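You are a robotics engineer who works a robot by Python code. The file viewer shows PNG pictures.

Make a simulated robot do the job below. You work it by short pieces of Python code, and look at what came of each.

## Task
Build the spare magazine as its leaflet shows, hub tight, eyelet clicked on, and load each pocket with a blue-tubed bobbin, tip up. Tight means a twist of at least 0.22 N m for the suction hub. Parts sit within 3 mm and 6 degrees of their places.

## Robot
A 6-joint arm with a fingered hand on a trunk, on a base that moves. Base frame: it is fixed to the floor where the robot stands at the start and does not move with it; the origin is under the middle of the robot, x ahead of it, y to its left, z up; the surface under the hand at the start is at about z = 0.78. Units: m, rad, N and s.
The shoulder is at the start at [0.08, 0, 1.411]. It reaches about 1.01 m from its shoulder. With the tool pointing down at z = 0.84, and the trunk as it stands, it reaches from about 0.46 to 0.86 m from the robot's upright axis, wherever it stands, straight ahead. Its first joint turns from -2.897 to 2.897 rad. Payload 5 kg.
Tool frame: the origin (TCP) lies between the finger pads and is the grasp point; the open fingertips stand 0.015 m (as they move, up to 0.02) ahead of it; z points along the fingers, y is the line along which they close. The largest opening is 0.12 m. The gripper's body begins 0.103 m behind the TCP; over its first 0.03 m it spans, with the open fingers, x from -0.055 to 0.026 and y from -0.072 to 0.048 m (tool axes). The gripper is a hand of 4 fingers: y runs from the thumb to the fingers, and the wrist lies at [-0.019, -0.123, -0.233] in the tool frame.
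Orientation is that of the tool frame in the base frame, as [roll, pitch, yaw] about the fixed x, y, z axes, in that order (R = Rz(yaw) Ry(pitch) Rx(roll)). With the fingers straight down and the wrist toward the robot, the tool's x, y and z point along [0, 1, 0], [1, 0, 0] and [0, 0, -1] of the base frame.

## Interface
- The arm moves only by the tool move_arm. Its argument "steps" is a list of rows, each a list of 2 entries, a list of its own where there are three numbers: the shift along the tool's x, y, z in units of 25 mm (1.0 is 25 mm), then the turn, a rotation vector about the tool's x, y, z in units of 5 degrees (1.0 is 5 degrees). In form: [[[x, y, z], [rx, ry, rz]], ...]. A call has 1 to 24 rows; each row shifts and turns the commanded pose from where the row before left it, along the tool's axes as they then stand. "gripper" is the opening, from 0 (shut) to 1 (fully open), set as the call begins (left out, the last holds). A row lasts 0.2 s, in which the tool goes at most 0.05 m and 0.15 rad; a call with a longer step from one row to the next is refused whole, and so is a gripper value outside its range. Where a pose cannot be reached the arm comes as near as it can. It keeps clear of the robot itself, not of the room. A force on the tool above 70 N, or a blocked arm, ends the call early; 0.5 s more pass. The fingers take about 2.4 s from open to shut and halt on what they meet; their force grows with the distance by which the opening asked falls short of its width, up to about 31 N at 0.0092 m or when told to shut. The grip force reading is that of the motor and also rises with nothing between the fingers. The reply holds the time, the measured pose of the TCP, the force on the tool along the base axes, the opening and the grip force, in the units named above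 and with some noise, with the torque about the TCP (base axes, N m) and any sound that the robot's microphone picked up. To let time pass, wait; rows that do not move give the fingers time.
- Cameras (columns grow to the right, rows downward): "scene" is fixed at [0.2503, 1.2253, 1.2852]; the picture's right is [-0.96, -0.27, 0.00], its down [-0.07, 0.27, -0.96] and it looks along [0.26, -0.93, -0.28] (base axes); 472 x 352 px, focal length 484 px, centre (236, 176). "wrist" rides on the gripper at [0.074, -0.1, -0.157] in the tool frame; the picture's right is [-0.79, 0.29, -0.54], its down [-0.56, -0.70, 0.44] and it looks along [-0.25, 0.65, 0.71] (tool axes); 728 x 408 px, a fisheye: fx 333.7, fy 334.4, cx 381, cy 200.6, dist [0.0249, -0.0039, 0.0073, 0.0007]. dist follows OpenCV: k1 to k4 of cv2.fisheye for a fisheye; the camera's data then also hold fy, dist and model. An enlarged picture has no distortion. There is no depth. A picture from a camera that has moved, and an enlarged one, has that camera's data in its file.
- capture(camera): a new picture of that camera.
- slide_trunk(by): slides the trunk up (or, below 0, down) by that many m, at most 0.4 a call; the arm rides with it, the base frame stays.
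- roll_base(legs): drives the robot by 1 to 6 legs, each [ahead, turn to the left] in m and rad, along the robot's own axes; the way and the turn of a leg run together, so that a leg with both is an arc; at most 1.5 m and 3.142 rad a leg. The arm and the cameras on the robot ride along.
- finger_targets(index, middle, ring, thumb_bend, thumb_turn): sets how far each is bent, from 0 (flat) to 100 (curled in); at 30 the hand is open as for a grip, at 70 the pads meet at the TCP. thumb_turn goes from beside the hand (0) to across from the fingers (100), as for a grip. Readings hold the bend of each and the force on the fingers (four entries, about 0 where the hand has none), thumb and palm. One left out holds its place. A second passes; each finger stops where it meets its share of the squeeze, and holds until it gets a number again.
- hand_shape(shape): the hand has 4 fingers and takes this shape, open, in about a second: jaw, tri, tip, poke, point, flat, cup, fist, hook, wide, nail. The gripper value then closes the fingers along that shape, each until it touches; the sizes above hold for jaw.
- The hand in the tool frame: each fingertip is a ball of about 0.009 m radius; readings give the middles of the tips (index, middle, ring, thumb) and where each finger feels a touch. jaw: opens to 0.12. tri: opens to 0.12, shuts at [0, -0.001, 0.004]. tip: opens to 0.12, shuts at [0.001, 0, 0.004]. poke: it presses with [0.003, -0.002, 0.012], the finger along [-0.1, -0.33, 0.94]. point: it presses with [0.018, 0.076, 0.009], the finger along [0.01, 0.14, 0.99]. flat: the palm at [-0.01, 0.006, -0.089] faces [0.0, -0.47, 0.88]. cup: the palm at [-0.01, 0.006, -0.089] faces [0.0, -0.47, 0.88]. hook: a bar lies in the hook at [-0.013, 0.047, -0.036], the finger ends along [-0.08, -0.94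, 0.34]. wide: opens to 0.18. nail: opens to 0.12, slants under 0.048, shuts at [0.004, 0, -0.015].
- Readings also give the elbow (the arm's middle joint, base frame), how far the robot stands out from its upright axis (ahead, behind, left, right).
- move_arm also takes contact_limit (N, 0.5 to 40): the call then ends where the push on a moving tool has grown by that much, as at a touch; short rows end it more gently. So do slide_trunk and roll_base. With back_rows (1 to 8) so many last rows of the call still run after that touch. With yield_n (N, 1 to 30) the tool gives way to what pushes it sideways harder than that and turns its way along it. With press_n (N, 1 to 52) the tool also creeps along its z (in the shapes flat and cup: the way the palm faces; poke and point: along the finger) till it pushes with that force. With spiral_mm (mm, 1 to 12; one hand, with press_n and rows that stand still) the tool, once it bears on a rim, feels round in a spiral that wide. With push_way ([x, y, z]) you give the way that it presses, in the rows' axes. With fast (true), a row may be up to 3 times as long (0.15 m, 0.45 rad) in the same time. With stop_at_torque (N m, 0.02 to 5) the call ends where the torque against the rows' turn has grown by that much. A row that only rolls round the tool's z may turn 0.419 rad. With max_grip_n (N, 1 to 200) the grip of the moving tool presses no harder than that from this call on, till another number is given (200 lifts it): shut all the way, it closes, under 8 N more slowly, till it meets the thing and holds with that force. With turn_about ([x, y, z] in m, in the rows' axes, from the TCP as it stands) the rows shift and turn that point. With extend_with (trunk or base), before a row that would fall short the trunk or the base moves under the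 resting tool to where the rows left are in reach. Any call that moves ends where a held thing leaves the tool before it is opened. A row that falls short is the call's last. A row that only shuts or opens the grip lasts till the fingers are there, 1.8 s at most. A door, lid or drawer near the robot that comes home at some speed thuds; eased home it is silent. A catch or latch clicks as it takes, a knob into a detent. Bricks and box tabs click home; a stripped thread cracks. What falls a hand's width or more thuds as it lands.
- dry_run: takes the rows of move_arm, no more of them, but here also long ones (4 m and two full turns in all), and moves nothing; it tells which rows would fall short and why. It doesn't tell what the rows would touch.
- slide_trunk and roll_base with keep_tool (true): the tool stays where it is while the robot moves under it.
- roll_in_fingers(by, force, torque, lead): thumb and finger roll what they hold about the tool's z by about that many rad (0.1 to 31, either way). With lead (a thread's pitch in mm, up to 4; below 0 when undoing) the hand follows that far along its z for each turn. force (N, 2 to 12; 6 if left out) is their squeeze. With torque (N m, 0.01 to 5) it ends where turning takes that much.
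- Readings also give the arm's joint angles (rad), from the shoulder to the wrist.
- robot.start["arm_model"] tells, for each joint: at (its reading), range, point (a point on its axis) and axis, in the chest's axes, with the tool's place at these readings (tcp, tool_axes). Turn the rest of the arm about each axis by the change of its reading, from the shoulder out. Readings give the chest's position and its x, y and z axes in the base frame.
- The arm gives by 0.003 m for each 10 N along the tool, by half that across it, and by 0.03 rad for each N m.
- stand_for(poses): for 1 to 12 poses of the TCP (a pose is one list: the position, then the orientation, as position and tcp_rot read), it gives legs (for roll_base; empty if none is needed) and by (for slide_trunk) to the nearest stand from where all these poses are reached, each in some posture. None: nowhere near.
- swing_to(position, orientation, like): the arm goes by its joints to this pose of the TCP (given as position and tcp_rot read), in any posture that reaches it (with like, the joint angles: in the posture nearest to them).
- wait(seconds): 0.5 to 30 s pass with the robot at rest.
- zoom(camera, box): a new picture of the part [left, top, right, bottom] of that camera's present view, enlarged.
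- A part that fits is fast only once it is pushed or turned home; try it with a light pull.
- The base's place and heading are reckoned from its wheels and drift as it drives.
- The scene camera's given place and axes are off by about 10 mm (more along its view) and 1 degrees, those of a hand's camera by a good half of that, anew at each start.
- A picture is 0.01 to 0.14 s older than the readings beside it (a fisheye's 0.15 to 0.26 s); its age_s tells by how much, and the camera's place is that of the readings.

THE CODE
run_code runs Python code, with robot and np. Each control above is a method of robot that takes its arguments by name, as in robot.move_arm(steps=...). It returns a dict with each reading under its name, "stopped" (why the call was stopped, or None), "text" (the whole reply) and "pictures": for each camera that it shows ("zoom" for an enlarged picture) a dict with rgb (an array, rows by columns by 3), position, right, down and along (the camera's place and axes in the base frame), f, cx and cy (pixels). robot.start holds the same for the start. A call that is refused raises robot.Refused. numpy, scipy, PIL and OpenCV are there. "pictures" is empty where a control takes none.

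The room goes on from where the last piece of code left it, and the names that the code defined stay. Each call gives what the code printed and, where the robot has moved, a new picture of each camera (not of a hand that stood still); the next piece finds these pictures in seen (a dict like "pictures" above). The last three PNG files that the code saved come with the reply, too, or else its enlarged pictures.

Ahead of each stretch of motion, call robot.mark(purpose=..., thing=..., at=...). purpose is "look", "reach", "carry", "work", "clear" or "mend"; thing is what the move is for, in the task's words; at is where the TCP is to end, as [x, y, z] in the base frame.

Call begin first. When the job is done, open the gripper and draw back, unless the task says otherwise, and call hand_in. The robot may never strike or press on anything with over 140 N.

Request:
begin()

```text
The code runs in /workdir/runs/start0.
time_s: 0.0
position: [0.7156, 0.0084, 1.199]
tcp_rot: [-3.142, 0.0, 1.571]
contact_force: [-0.3, -0.5, -0.6]
wrist_torque: [-0.02, 0.0, 0.01]
gripper_width: 0.1195
grasp_force: 0.0
shape: jaw
bend: [30.0, 30.0, 30.0, 30.0, 97.0]
finger forces: [0.0, 0.1, 0.1, 0.1, 0.0, 0.0]
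fingertips: [[0.0079, 0.067, 0.0035], [-0.0141, 0.0691, 0.0054], [-0.0359, 0.0695, -0.0002], [0.0001, -0.0691, 0.0012]]
joint angles: [0.021, 0.789, 0.0, 1.857, 0.014, -1.998, -0.01]
elbow: [0.3967, -0.0047, 1.1498]
trunk travel left (down, up): [-0.69, 0.15]
robot x, y, heading: [-0.0015, -0.0011, 0.001]
stands out: [0.807, 0.296, 0.338, 0.338]
chest position: [0.0, 0.0001, 1.411]
chest axes: [[1.0, 0.0, -0.0001], [0.0, 1.0, 0.0], [0.0001, 0.0, 1.0]]
at 0 s; pictures: scene, wrist
```

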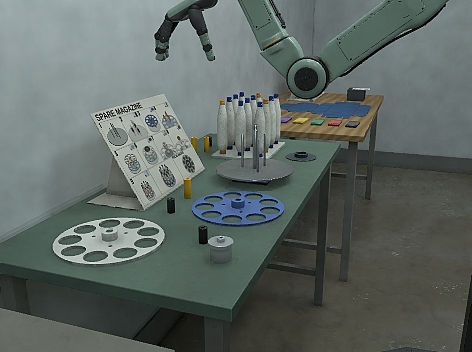

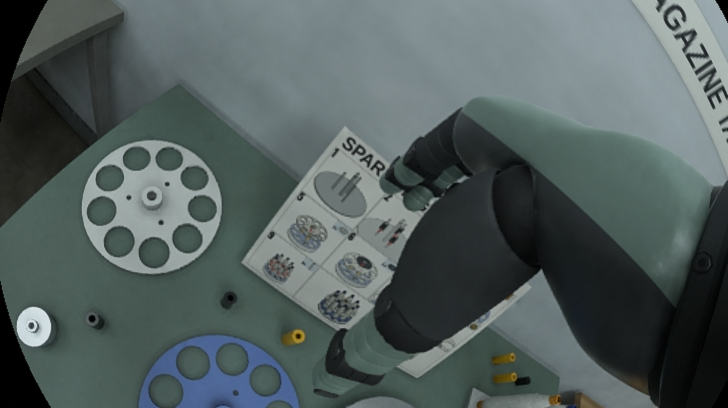

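```python
print(robot.start.keys())
for k,v in robot.start['pictures'].items():
    print(k,{a:b for a,b in v.items() if a!='rgb'})
print(robot.start['arm_model'])
r=robot.zoom(camera='scene',box=[85,85,215,215])
print(r['text'])
```

```text
dict_keys(['stopped', 'text', 'time_s', 'position', 'tcp_rot', 'contact_force', 'wrist_torque', 'gripper_width', 'grasp_force', 'shape', 'bend', 'finger forces', 'fingertips', 'joint angles', 'elbow', 'trunk travel left (down, up)', 'robot x, y, heading', 'stands out', 'chest position', 'chest axes', 'pictures', 'arm_model'])
scene {'position': array([0.2503, 1.2253, 1.2852]), 'right': array([-0.9632, -0.2687,  0.    ]), 'down': array([-0.0742,  0.2659, -0.9611]), 'along': array([ 0.2582, -0.9258, -0.276 ]), 'f': 483.6, 'cx': 236.0, 'cy': 176.0, 'age_s': 0.077}
wrist {'position': array([0.6159, 0.0816, 1.3551]), 'right': array([ 0.2868, -0.7894,  0.5428]), 'down': array([-0.7   , -0.5595, -0.4438]), 'along': array([ 0.654 , -0.2527, -0.713 ]), 'f': 333.7, 'cx': 381.0, 'cy': 200.6, 'fy': 334.4, 'dist': array([ 0.0249, -0.0039,  0.0073,  0.0007]), 'model': 'fisheye', 'age_s': 0.206}
{'at': [0.02077, 0.78837, 0.0, 1.85616, 0.01379, -1.99875, -0.011], 'range': [[-2.86234, 2.86234], [-1.15192, 2.16421], [0.0, 0.0], [0.03491, 2.56563], [-2.86234, 2.86234], [-2.00713, 2.00713], [-3.00197, 3.00197]], 'point': [[0.0798, 0.0, 0.1051], [0.0798, 0.0, 0.0001], [0.1664, -0.0018, -0.086], [0.3958, -0.0066, -0.2594], [0.4817, -0.0083, -0.1823], [0.5918, -0.0106, 0.0209], [0.634, -0.0106, -0.035]], 'axis': [[0.0001, 0.0, -1.0], [-0.0207, -0.9998, 0.0], [0.0, 0.0, 0.0], [-0.0207, -0.9998, 0.0], [0.4766, -0.0099, 0.8791], [-0.0086, -0.9999, -0.0066], [0.602, 0.0001, -0.7985]], 'slides': [False, False, False, False, False, False, False], 'tcp': [0.7148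, 0.0088, -0.2121], 'tool_axes': [[-0.0002, 1.0, 0.0], [1.0, 0.0002, 0.0002], [0.0002, 0.0, -1.0]]}
2.71 times; it has an f, cx and cy of its own
at 0 s; pictures: 002_zoom.png
```

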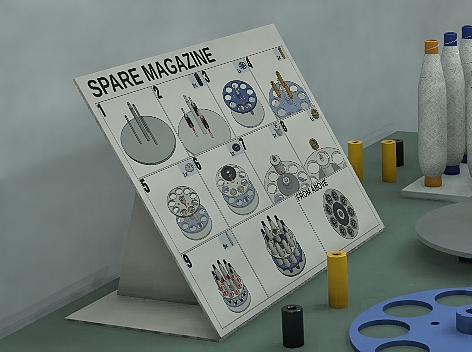

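```python
import cv2
from PIL import Image
def Z(cam,box,name=None,scale=2):
    r=robot.zoom(camera=cam,box=box)
    p=r['pictures']['zoom']
    if name:
        im=Image.fromarray(p['rgb']); im=im.resize((int(im.width*scale),int(im.height*scale)),Image.LANCZOS); im.save(name)
    return p
p1=Z('scene',[100,102,150,152],'a1.png',3)
p2=Z('scene',[135,98,185,148],'a2.png',3)
p3=Z('scene',[150,125,205,185],'a3.png',3)
print(p1['rgb'].shape,{a:b for a,b in p1.items() if a!='rgb'})
```

```text
(352, 472, 3) {'position': array([0.2503, 1.2253, 1.2852]), 'right': array([-0.9632, -0.2687,  0.    ]), 'down': array([-0.0742,  0.2659, -0.9611]), 'along': array([ 0.2582, -0.9258, -0.276 ]), 'f': 3404.2, 'cx': 1017.4, 'cy': 521.0, 'age_s': 0.077}
at 0 s; pictures: a1.png, a2.png, a3.png
```

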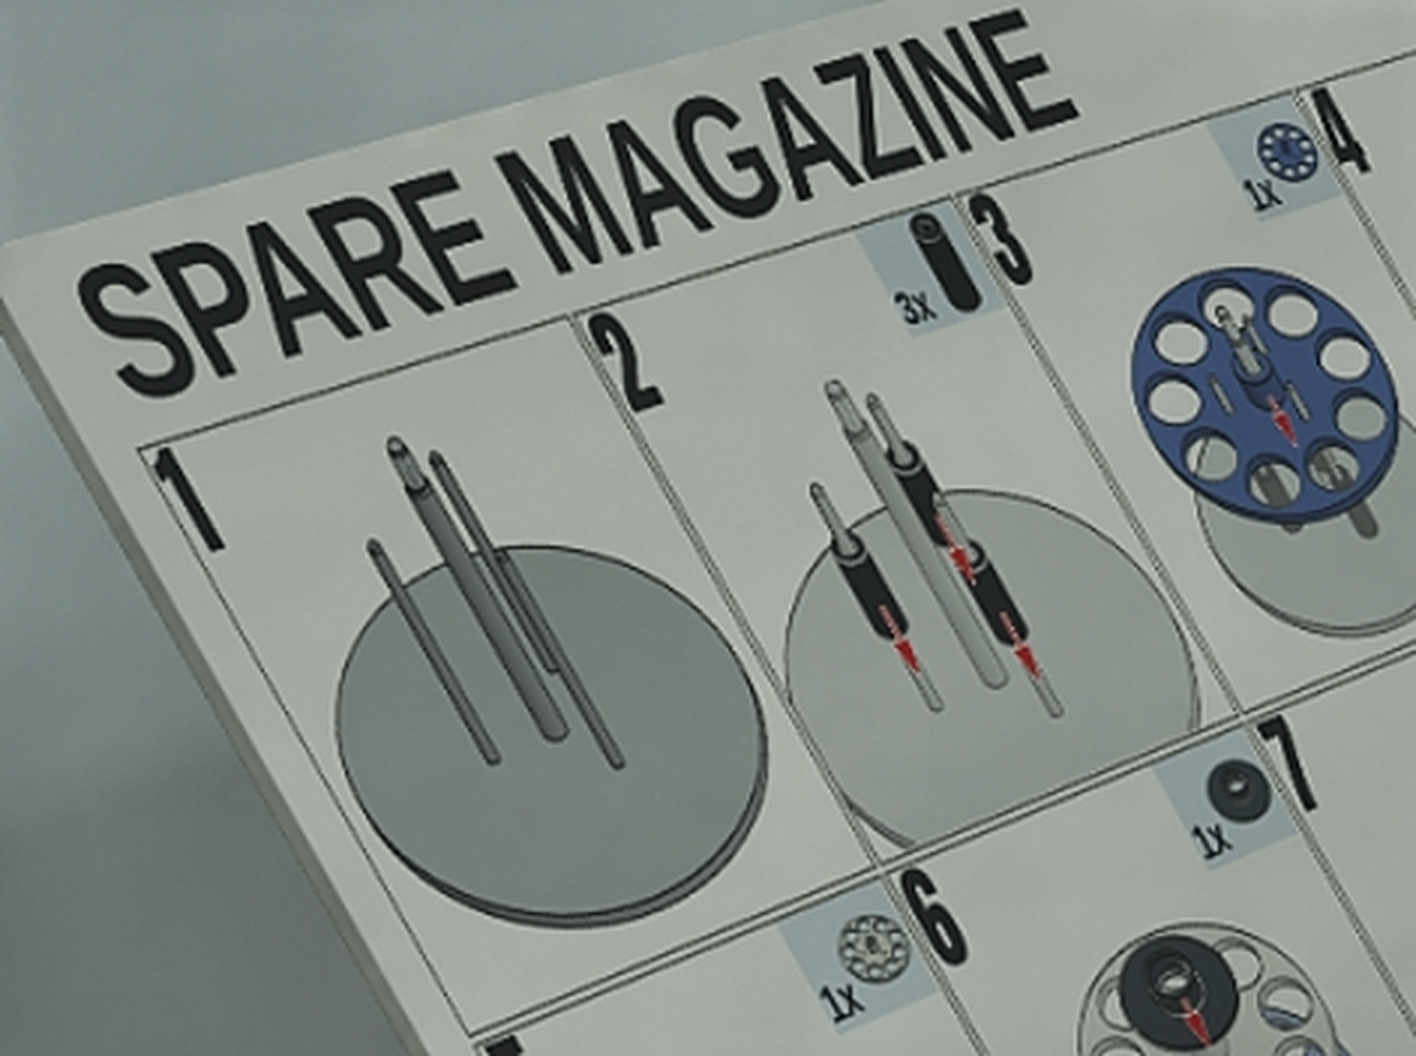

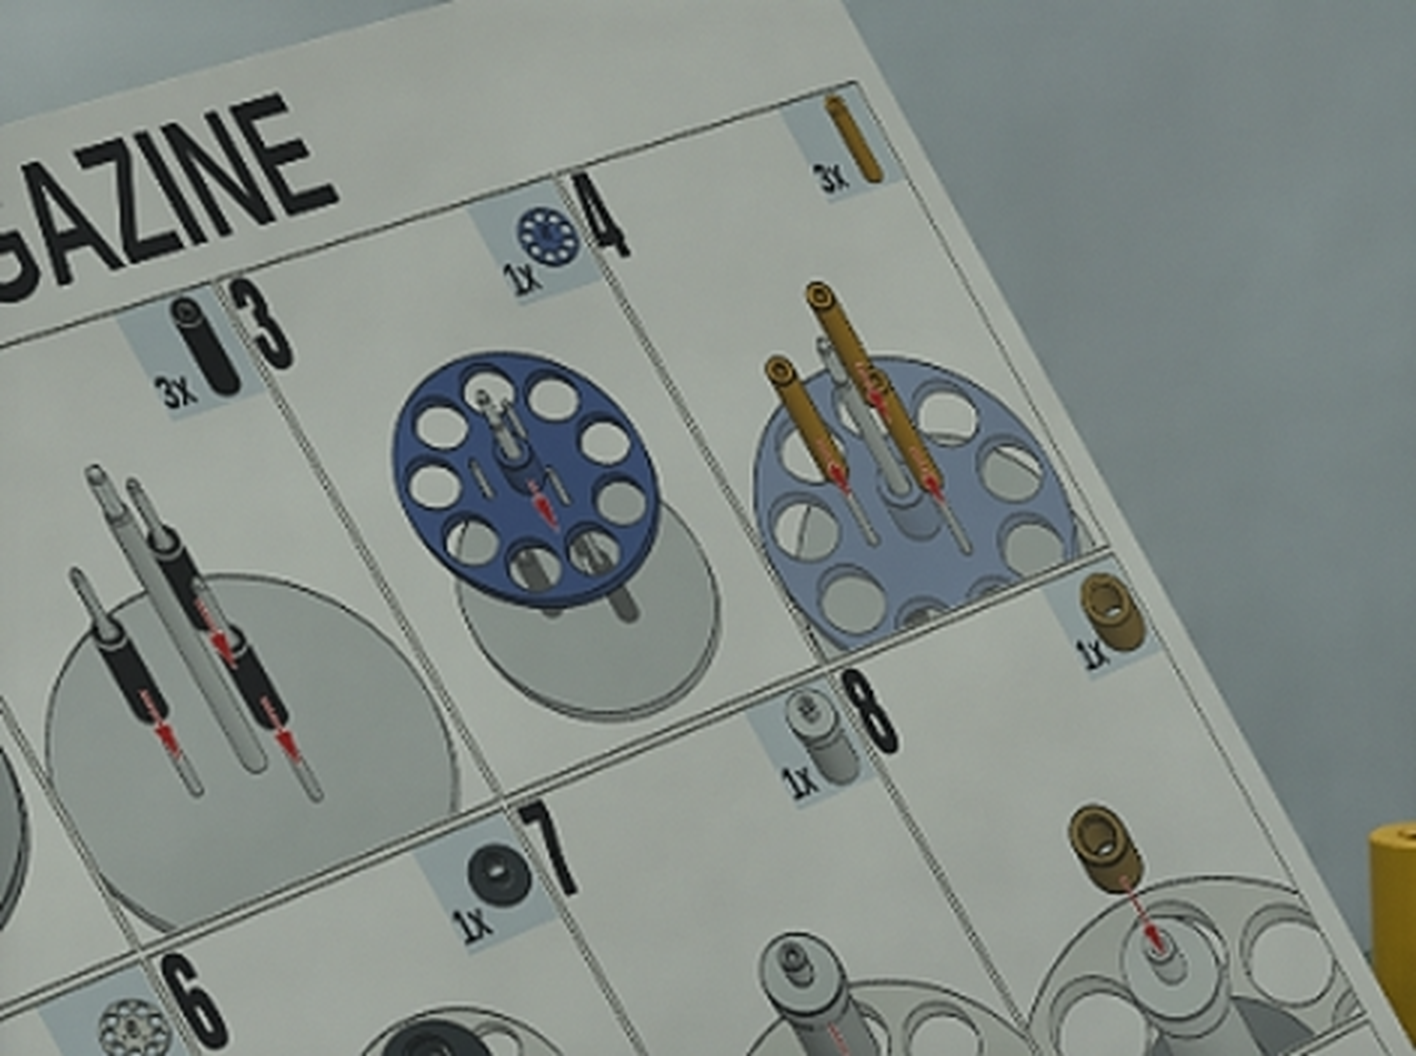

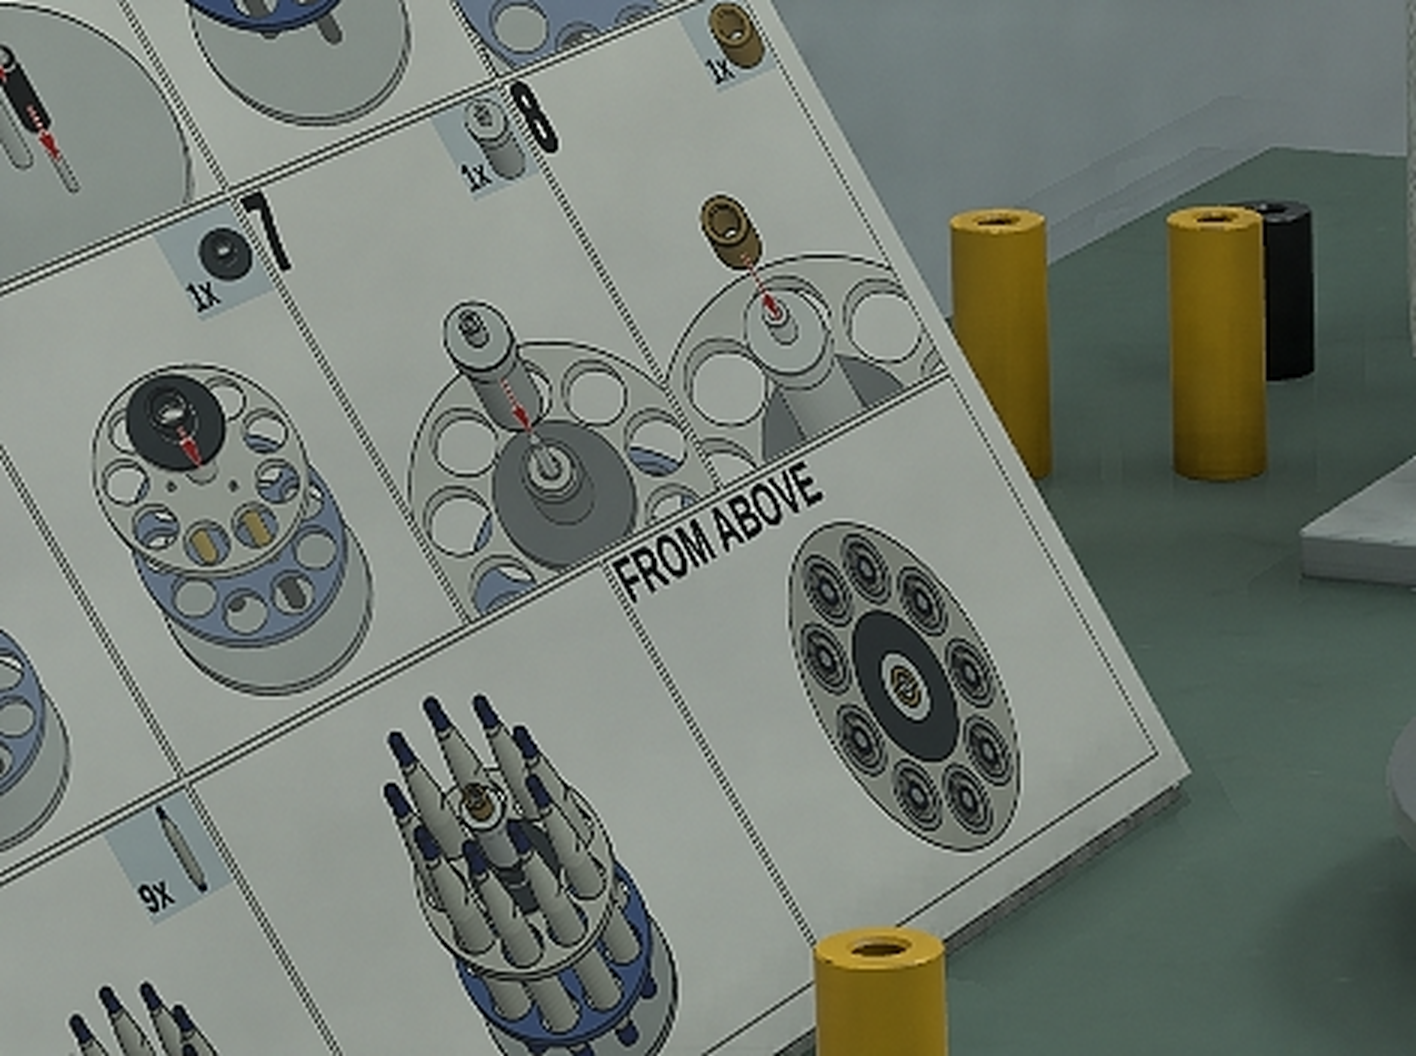

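```python
p1=Z('scene',[115,145,180,210],'a1.png',3)
p2=Z('scene',[185,85,320,190],'a2.png',3)
p3=Z('scene',[150,165,300,275],'a3.png',3)
```

```text
at 0 s; pictures: a1.png, a2.png, a3.png
```

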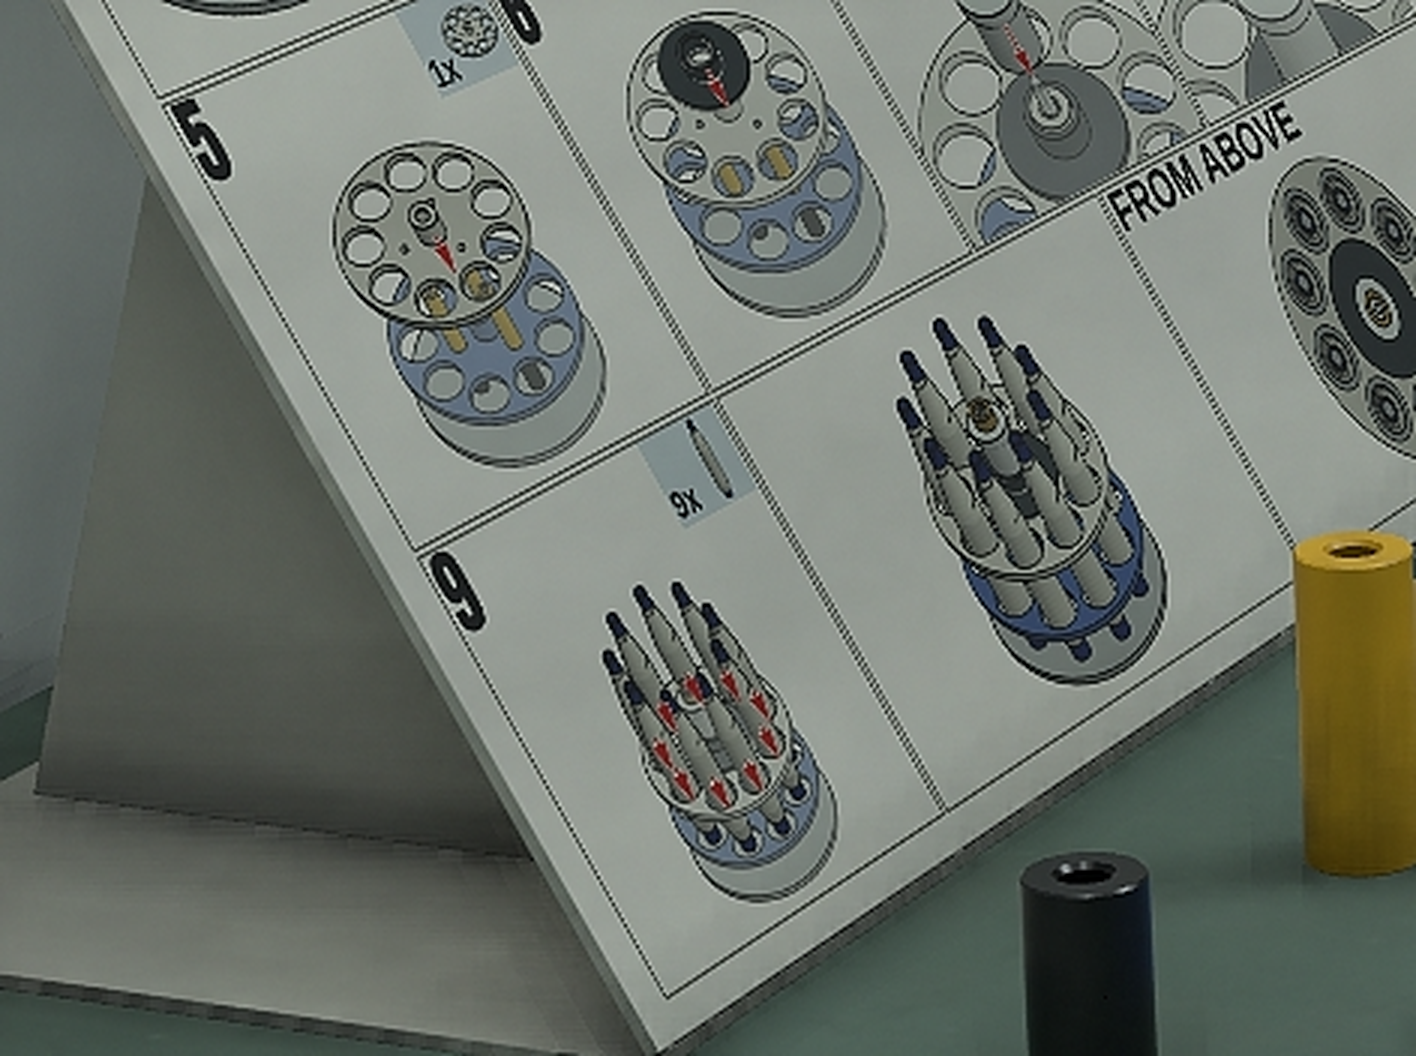

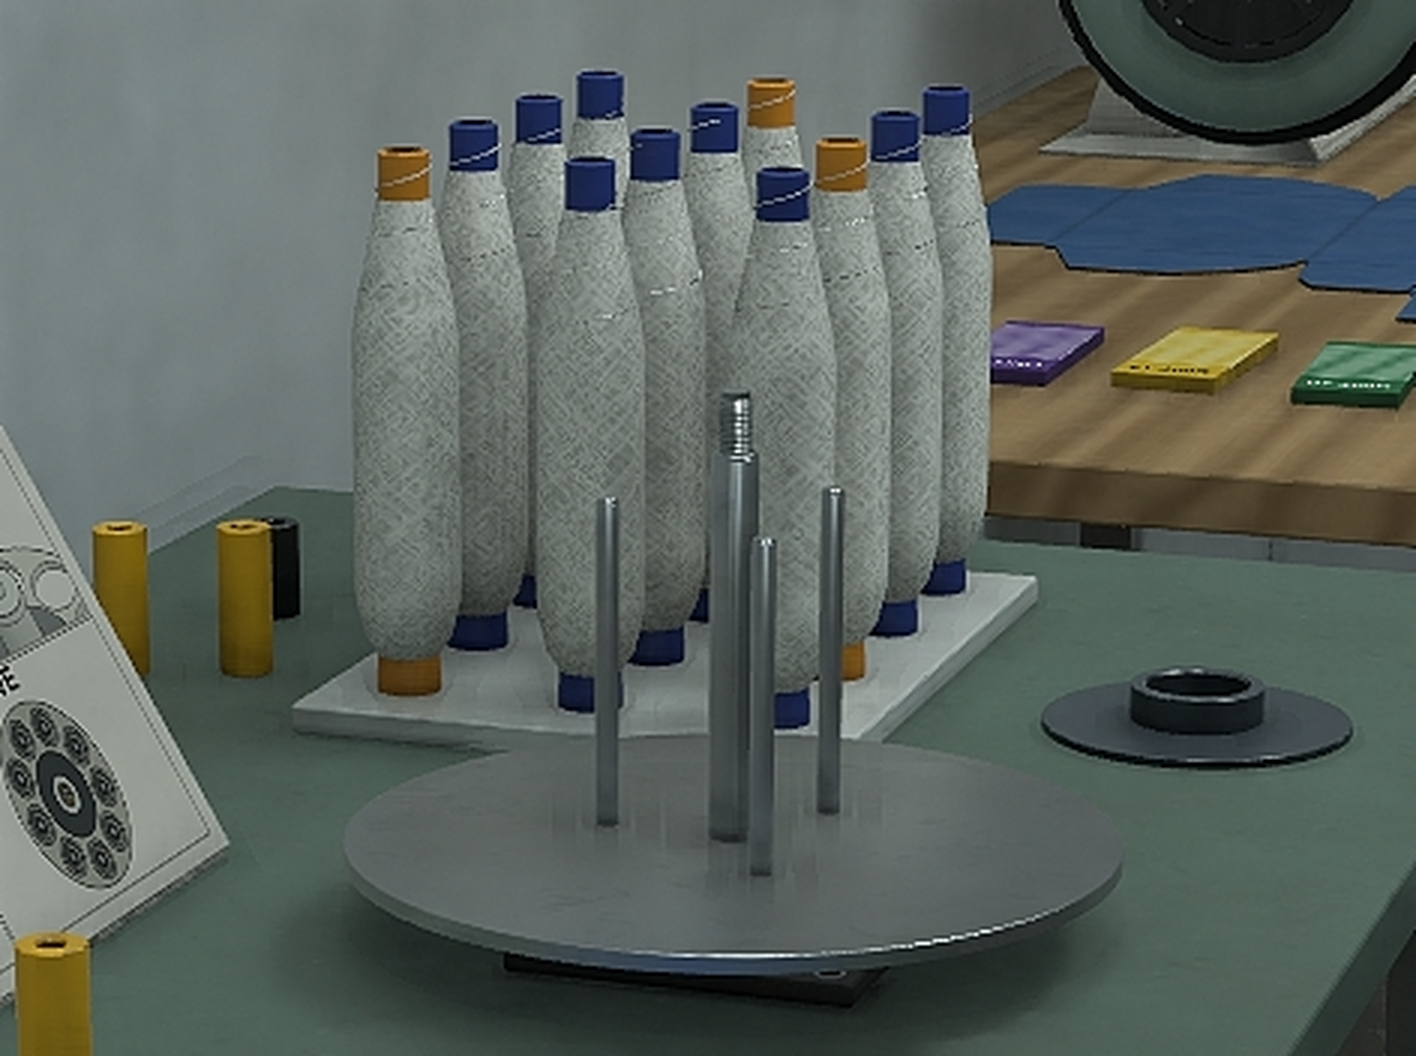

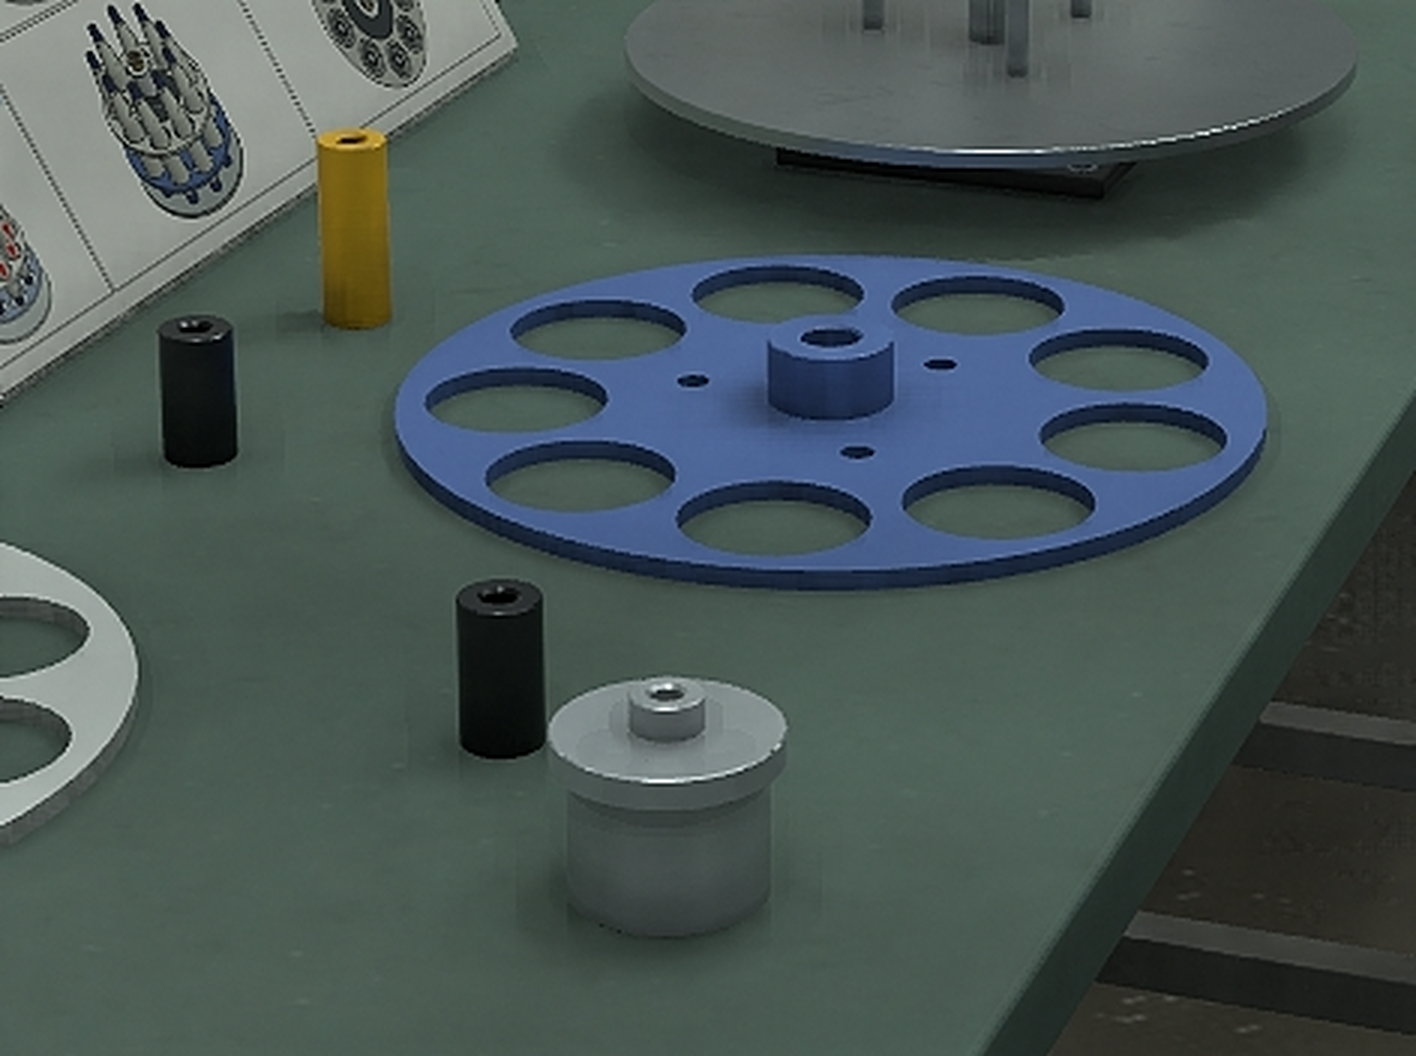

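```python
p1=Z('wrist',[440,310,620,408],'a1.png',2)
p2=Z('wrist',[0,130,330,408],'a2.png',2)
p3=Z('scene',[0,80,350,352],'a3.png',3)
print({a:b for a,b in p1.items() if a!='rgb'},p1['rgb'].shape)
print({a:b for a,b in p2.items() if a!='rgb'},p2['rgb'].shape)
```

```text
{'position': array([0.6159, 0.0816, 1.3551]), 'right': array([ 0.2868, -0.7894,  0.5428]), 'down': array([-0.7   , -0.5595, -0.4438]), 'along': array([ 0.654 , -0.2527, -0.713 ]), 'f': 888.0, 'cx': -164.0, 'cy': -174.1, 'age_s': 0.206} (728, 728, 3)
{'position': array([0.6159, 0.0816, 1.3551]), 'right': array([ 0.2868, -0.7894,  0.5428]), 'down': array([-0.7   , -0.5595, -0.4438]), 'along': array([ 0.654 , -0.2527, -0.713 ]), 'f': 289.3, 'cx': 620.3, 'cy': 107.4, 'age_s': 0.206} (728, 728, 3)
at 0 s; pictures: a1.png, a2.png, a3.png
```

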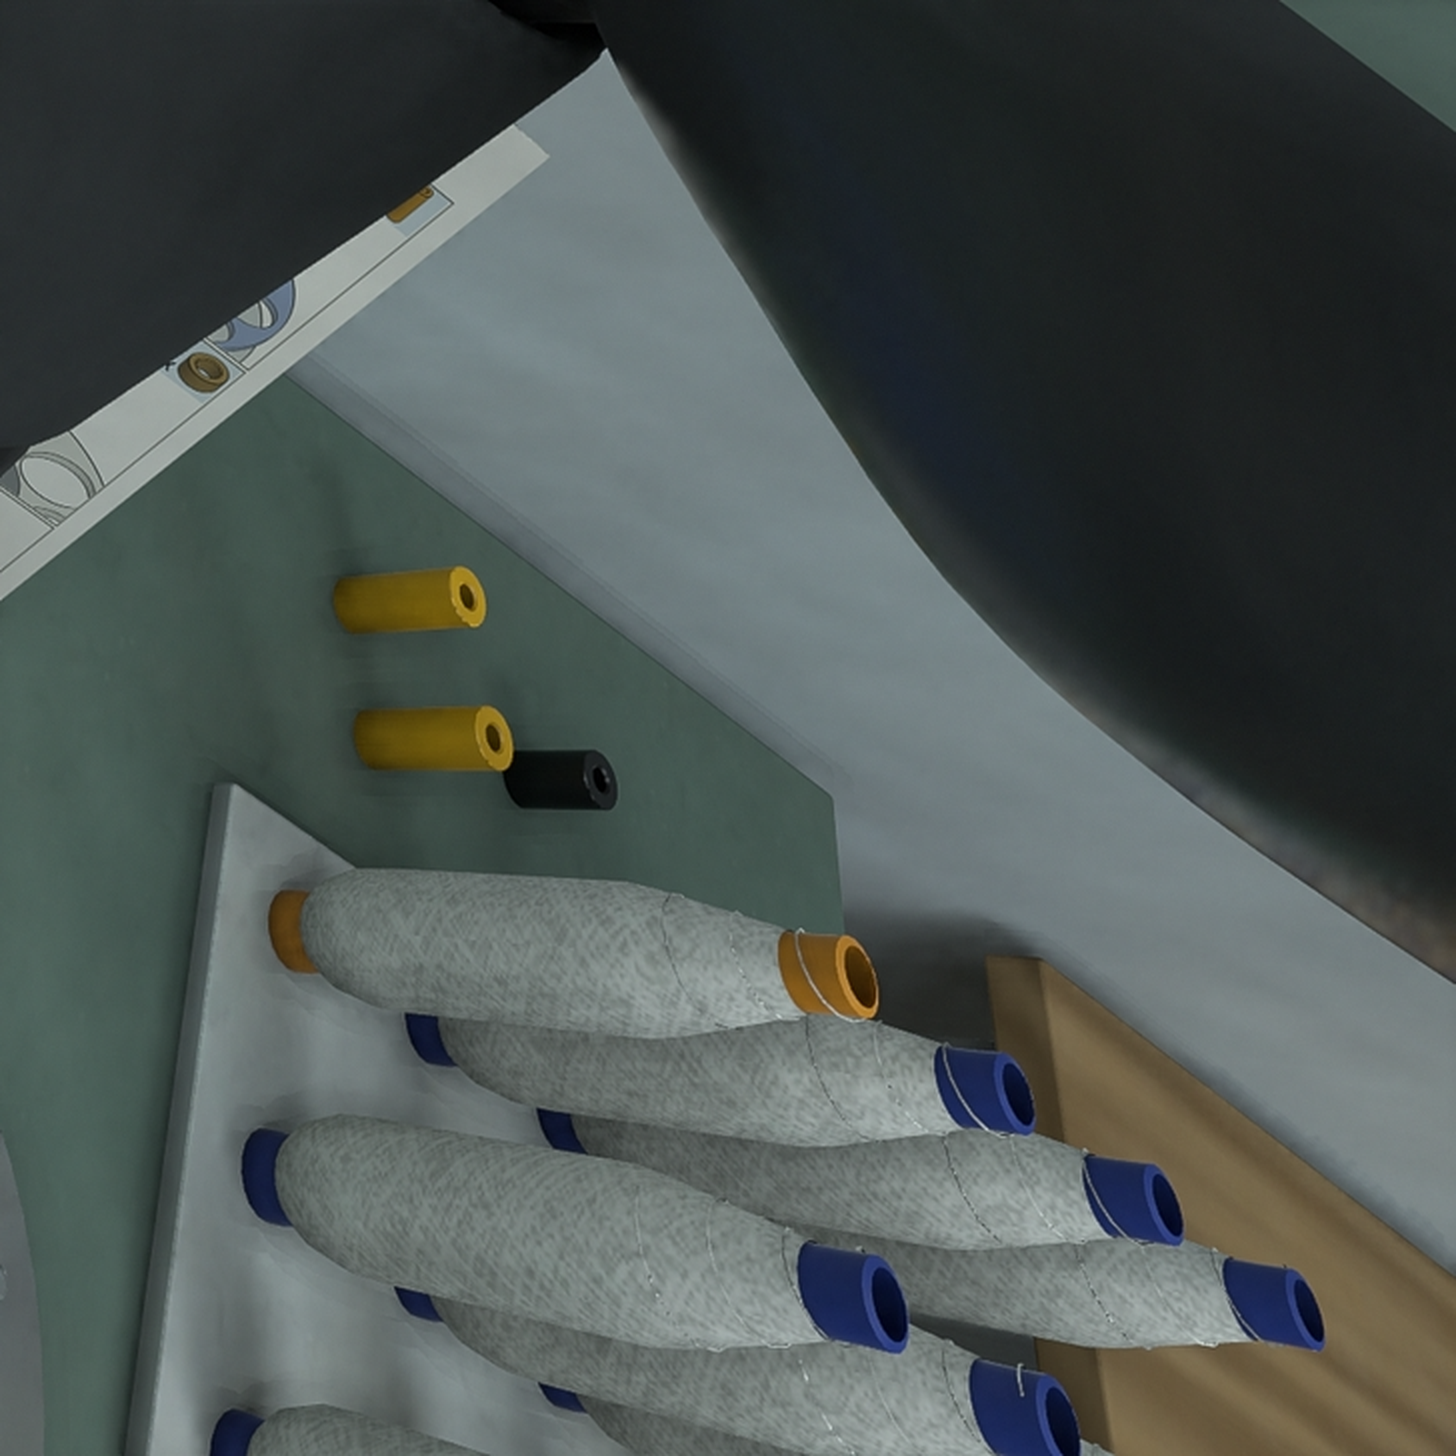

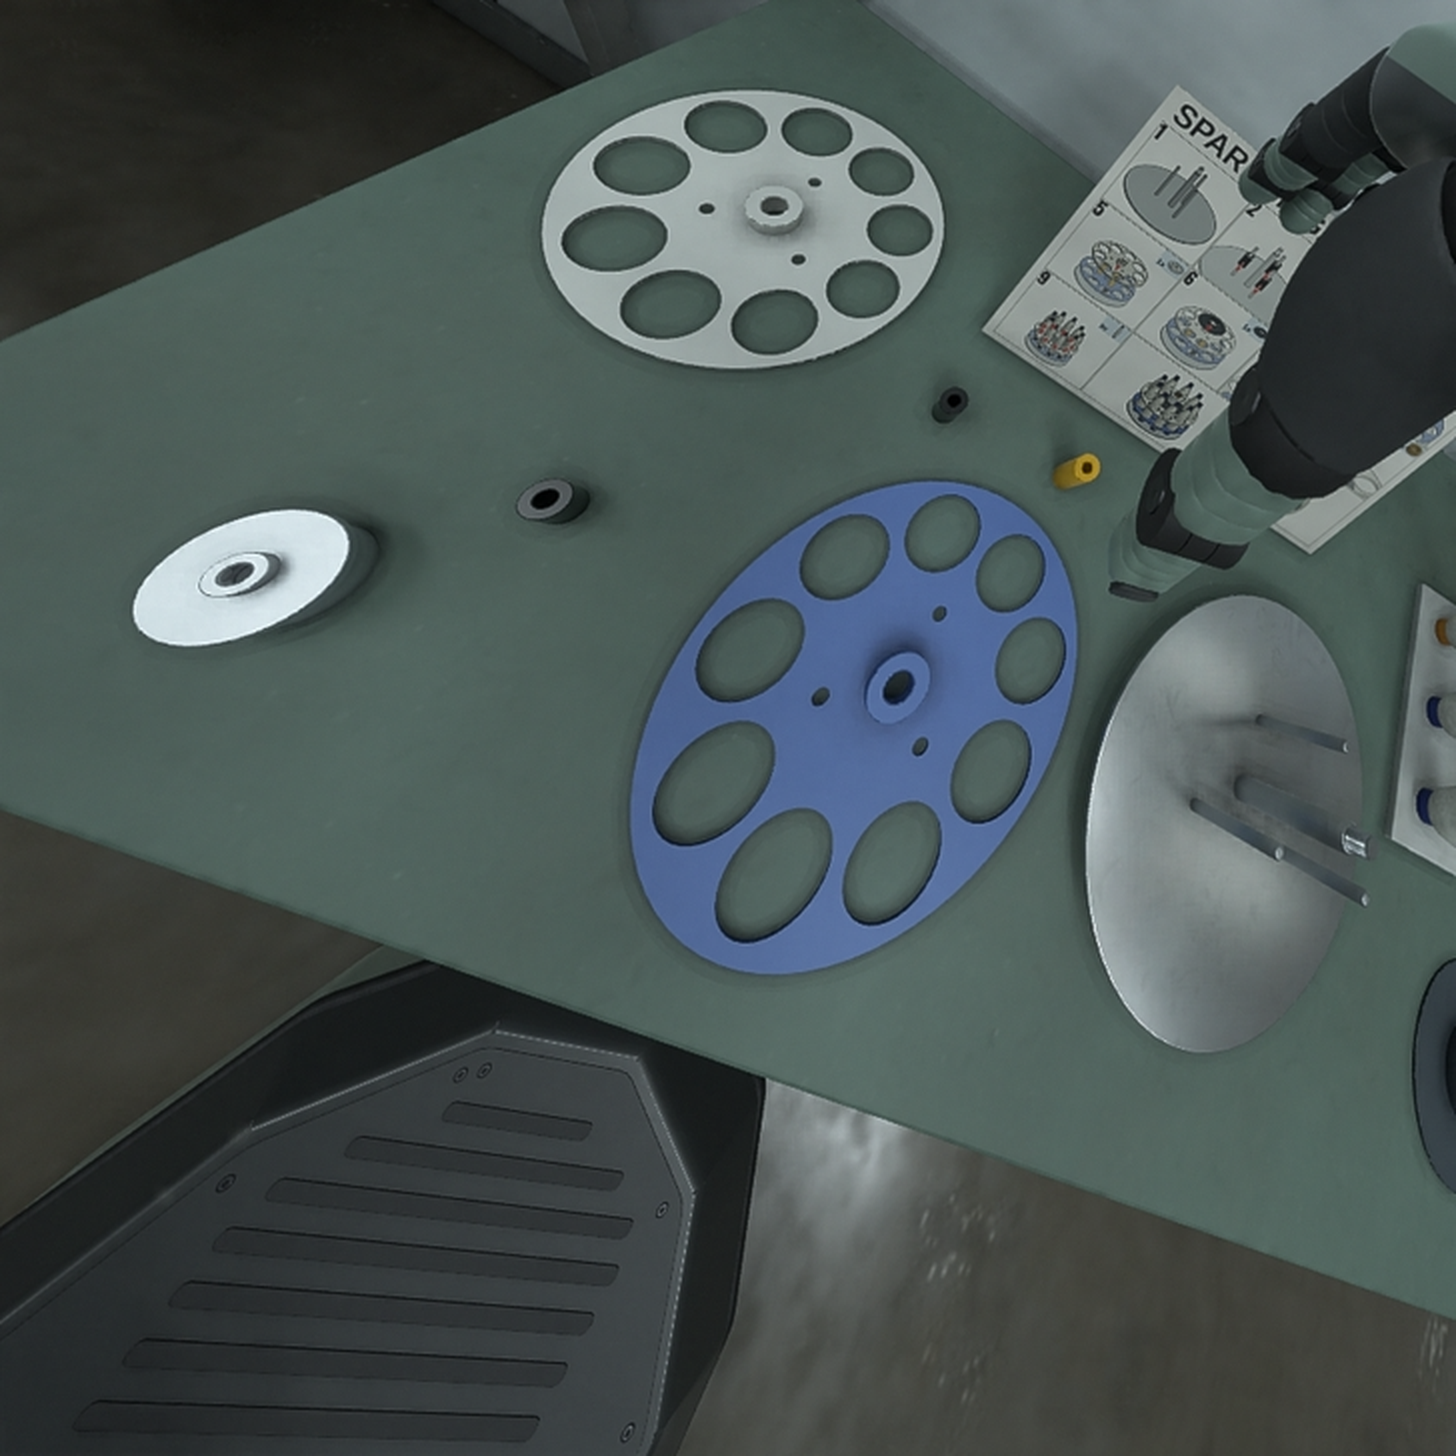

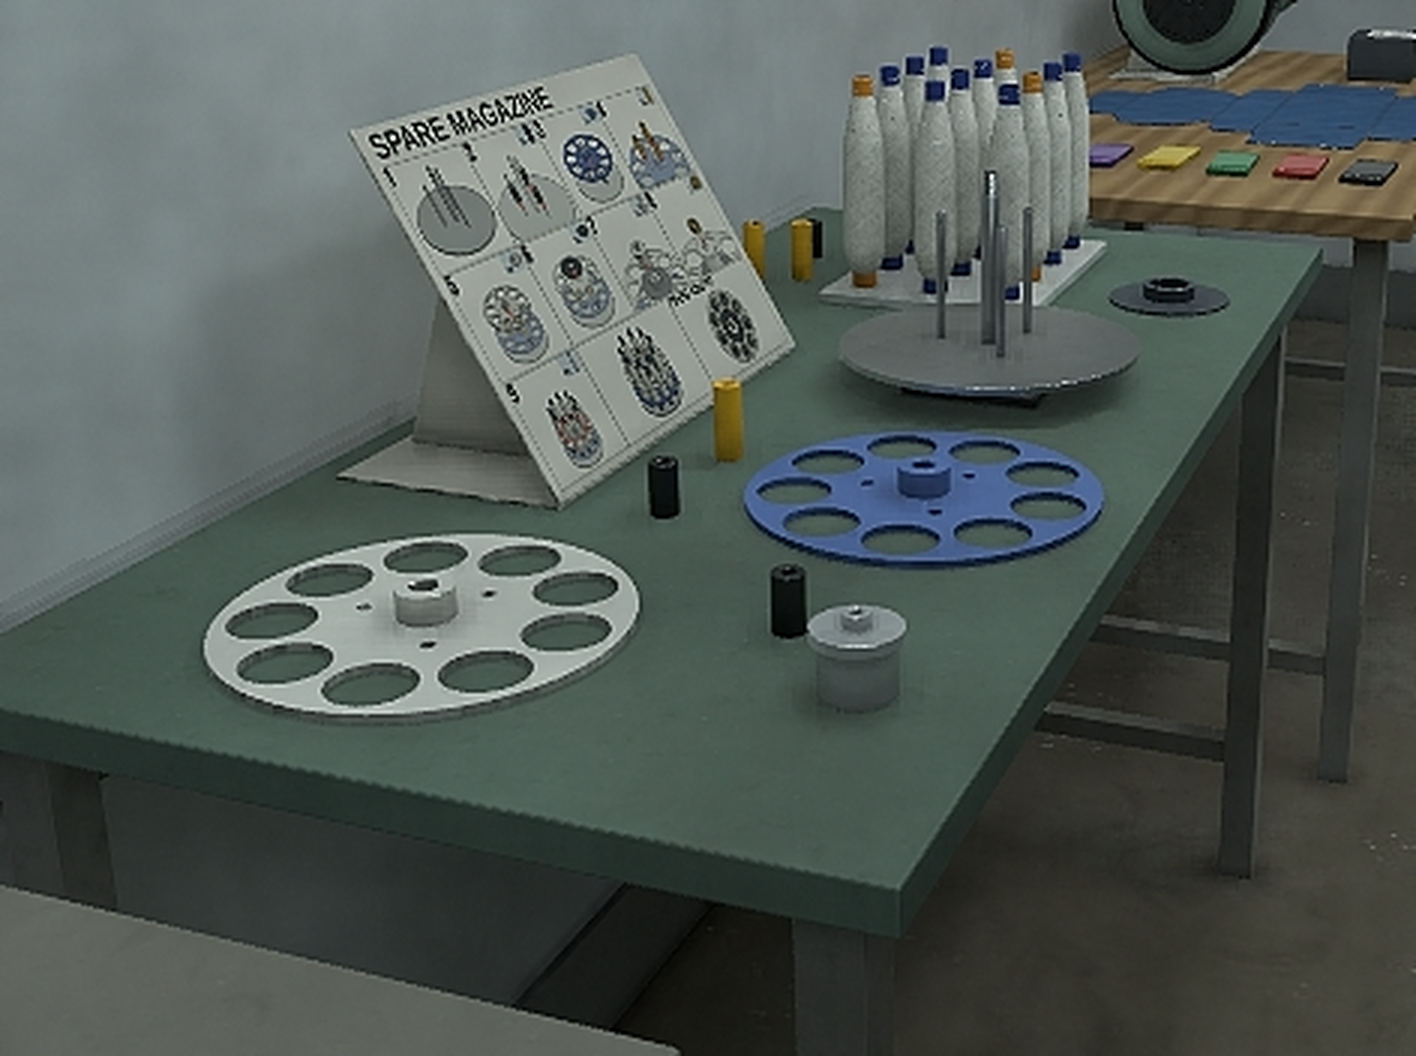

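```python
from scipy.spatial.transform import Rotation as Rot
from scipy.optimize import least_squares
np.set_printoptions(precision=4,suppress=True,linewidth=160)
def ray(p,u,v):
    if p.get('model')=='fisheye':
        K=np.array([[p['f'],0,p['cx']],[0,p['fy'],p['cy']],[0,0,1]])
        x=(u-p['cx'])/p['f']; y=(v-p['cy'])/p['fy']; td=np.hypot(x,y); th=td
        k=p['dist']
        for i in range(20): th=td/(1+k[0]*th**2+k[1]*th**4+k[2]*th**6+k[3]*th**8)
        d=np.cos(th)*p['along']+np.sin(th)*(x*p['right']+y*p['down'])/max(td,1e-9)
    else:
        d=p['along']+(u-p['cx'])/p['f']*p['right']+(v-p['cy'])/p['f']*p['down']
    return np.array(p['position']),d/np.linalg.norm(d)
def proj(p,X):
    d=np.array(X)-p['position']; x=d@p['right']; y=d@p['down']; z=d@p['along']
    if p.get('model')=='fisheye':
        r=np.hypot(x,y); th=np.arctan2(r,z); k=p['dist']
        td=th*(1+k[0]*th**2+k[1]*th**4+k[2]*th**6+k[3]*th**8)
        return np.array([p['cx']+p['f']*td*x/r,p['cy']+p['fy']*td*y/r]).T
    return np.array([p['cx']+p['f']*x/z,p['cy']+p['f']*y/z]).T
def onz(p,u,v,z):
    o,d=ray(p,u,v); return o+d*(z-o[2])/d[2]
def tri(rays):
    A=np.zeros((3,3));b=np.zeros(3)
    for o,d in rays:
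        M=np.eye(3)-np.outer(d,d);A+=M;b+=M@o
    X=np.linalg.solve(A,b)
    return X,[round(1000*np.linalg.norm((np.eye(3)-np.outer(d,d))@(X-o)),1) for o,d in rays]
S0=robot.start['pictures']['scene']; W0=robot.start['pictures']['wrist']
# from last images
pw=p2; ps=p3
pairs={'white_boss':((774,205),(424,583)),'blue_boss':((898,682),(924,464)),'hub_top':((235,573),(856,610)),'blk1':((545,499),(788,570)),'blk2':((955,399),(663,460)),'yel1':((1087,467),(727,382)),'rodA':((1345,746),(940,210)),'rodB':((1279,853),(1001,226)),'rodC':((1365,900),(1028,207)),'post':((1366,846),(990,171))}
for k,(a,b) in pairs.items():
    print(k,*tri([ray(pw,a[0]/2,a[1]/2),ray(ps,b[0]/3,b[1]/3)]))
q=Z('wrist',[330,300,620,408],'a1.png',2)
print({a:b for a,b in q.items() if a!='rgb'})
```

```text
white_boss [0.8238 0.2651 0.8359] [np.float64(10.5), np.float64(10.5)]
blue_boss [ 0.5869 -0.0041  0.8511] [np.float64(0.4), np.float64(0.4)]
hub_top [0.547  0.2803 0.8604] [np.float64(2.4), np.float64(2.4)]
blk1 [0.6087 0.2166 0.853 ] [np.float64(4.0), np.float64(4.0)]
blk2 [0.7508 0.0658 0.8604] [np.float64(7.5), np.float64(7.5)]
yel1 [ 0.7445 -0.0441  0.8876] [np.float64(7.4), np.float64(7.4)]
rodA [ 0.6392 -0.2445  0.9879] [np.float64(0.7), np.float64(0.7)]
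rodB [ 0.5828 -0.2133  0.9831] [np.float64(1.6), np.float64(1.6)]
rodC [ 0.5759 -0.2767  0.9865] [np.float64(3.0), np.float64(3.0)]
post [ 0.599  -0.2386  1.0222] [np.float64(2.4), np.float64(2.4)]
{'position': array([0.6159, 0.0816, 1.3551]), 'right': array([ 0.2868, -0.7894,  0.5428]), 'down': array([-0.7   , -0.5595, -0.4438]), 'along': array([ 0.654 , -0.2527, -0.713 ]), 'f': 617.0, 'cx': 108.2, 'cy': 0.6, 'age_s': 0.206}
at 0 s; pictures: a1.png
```

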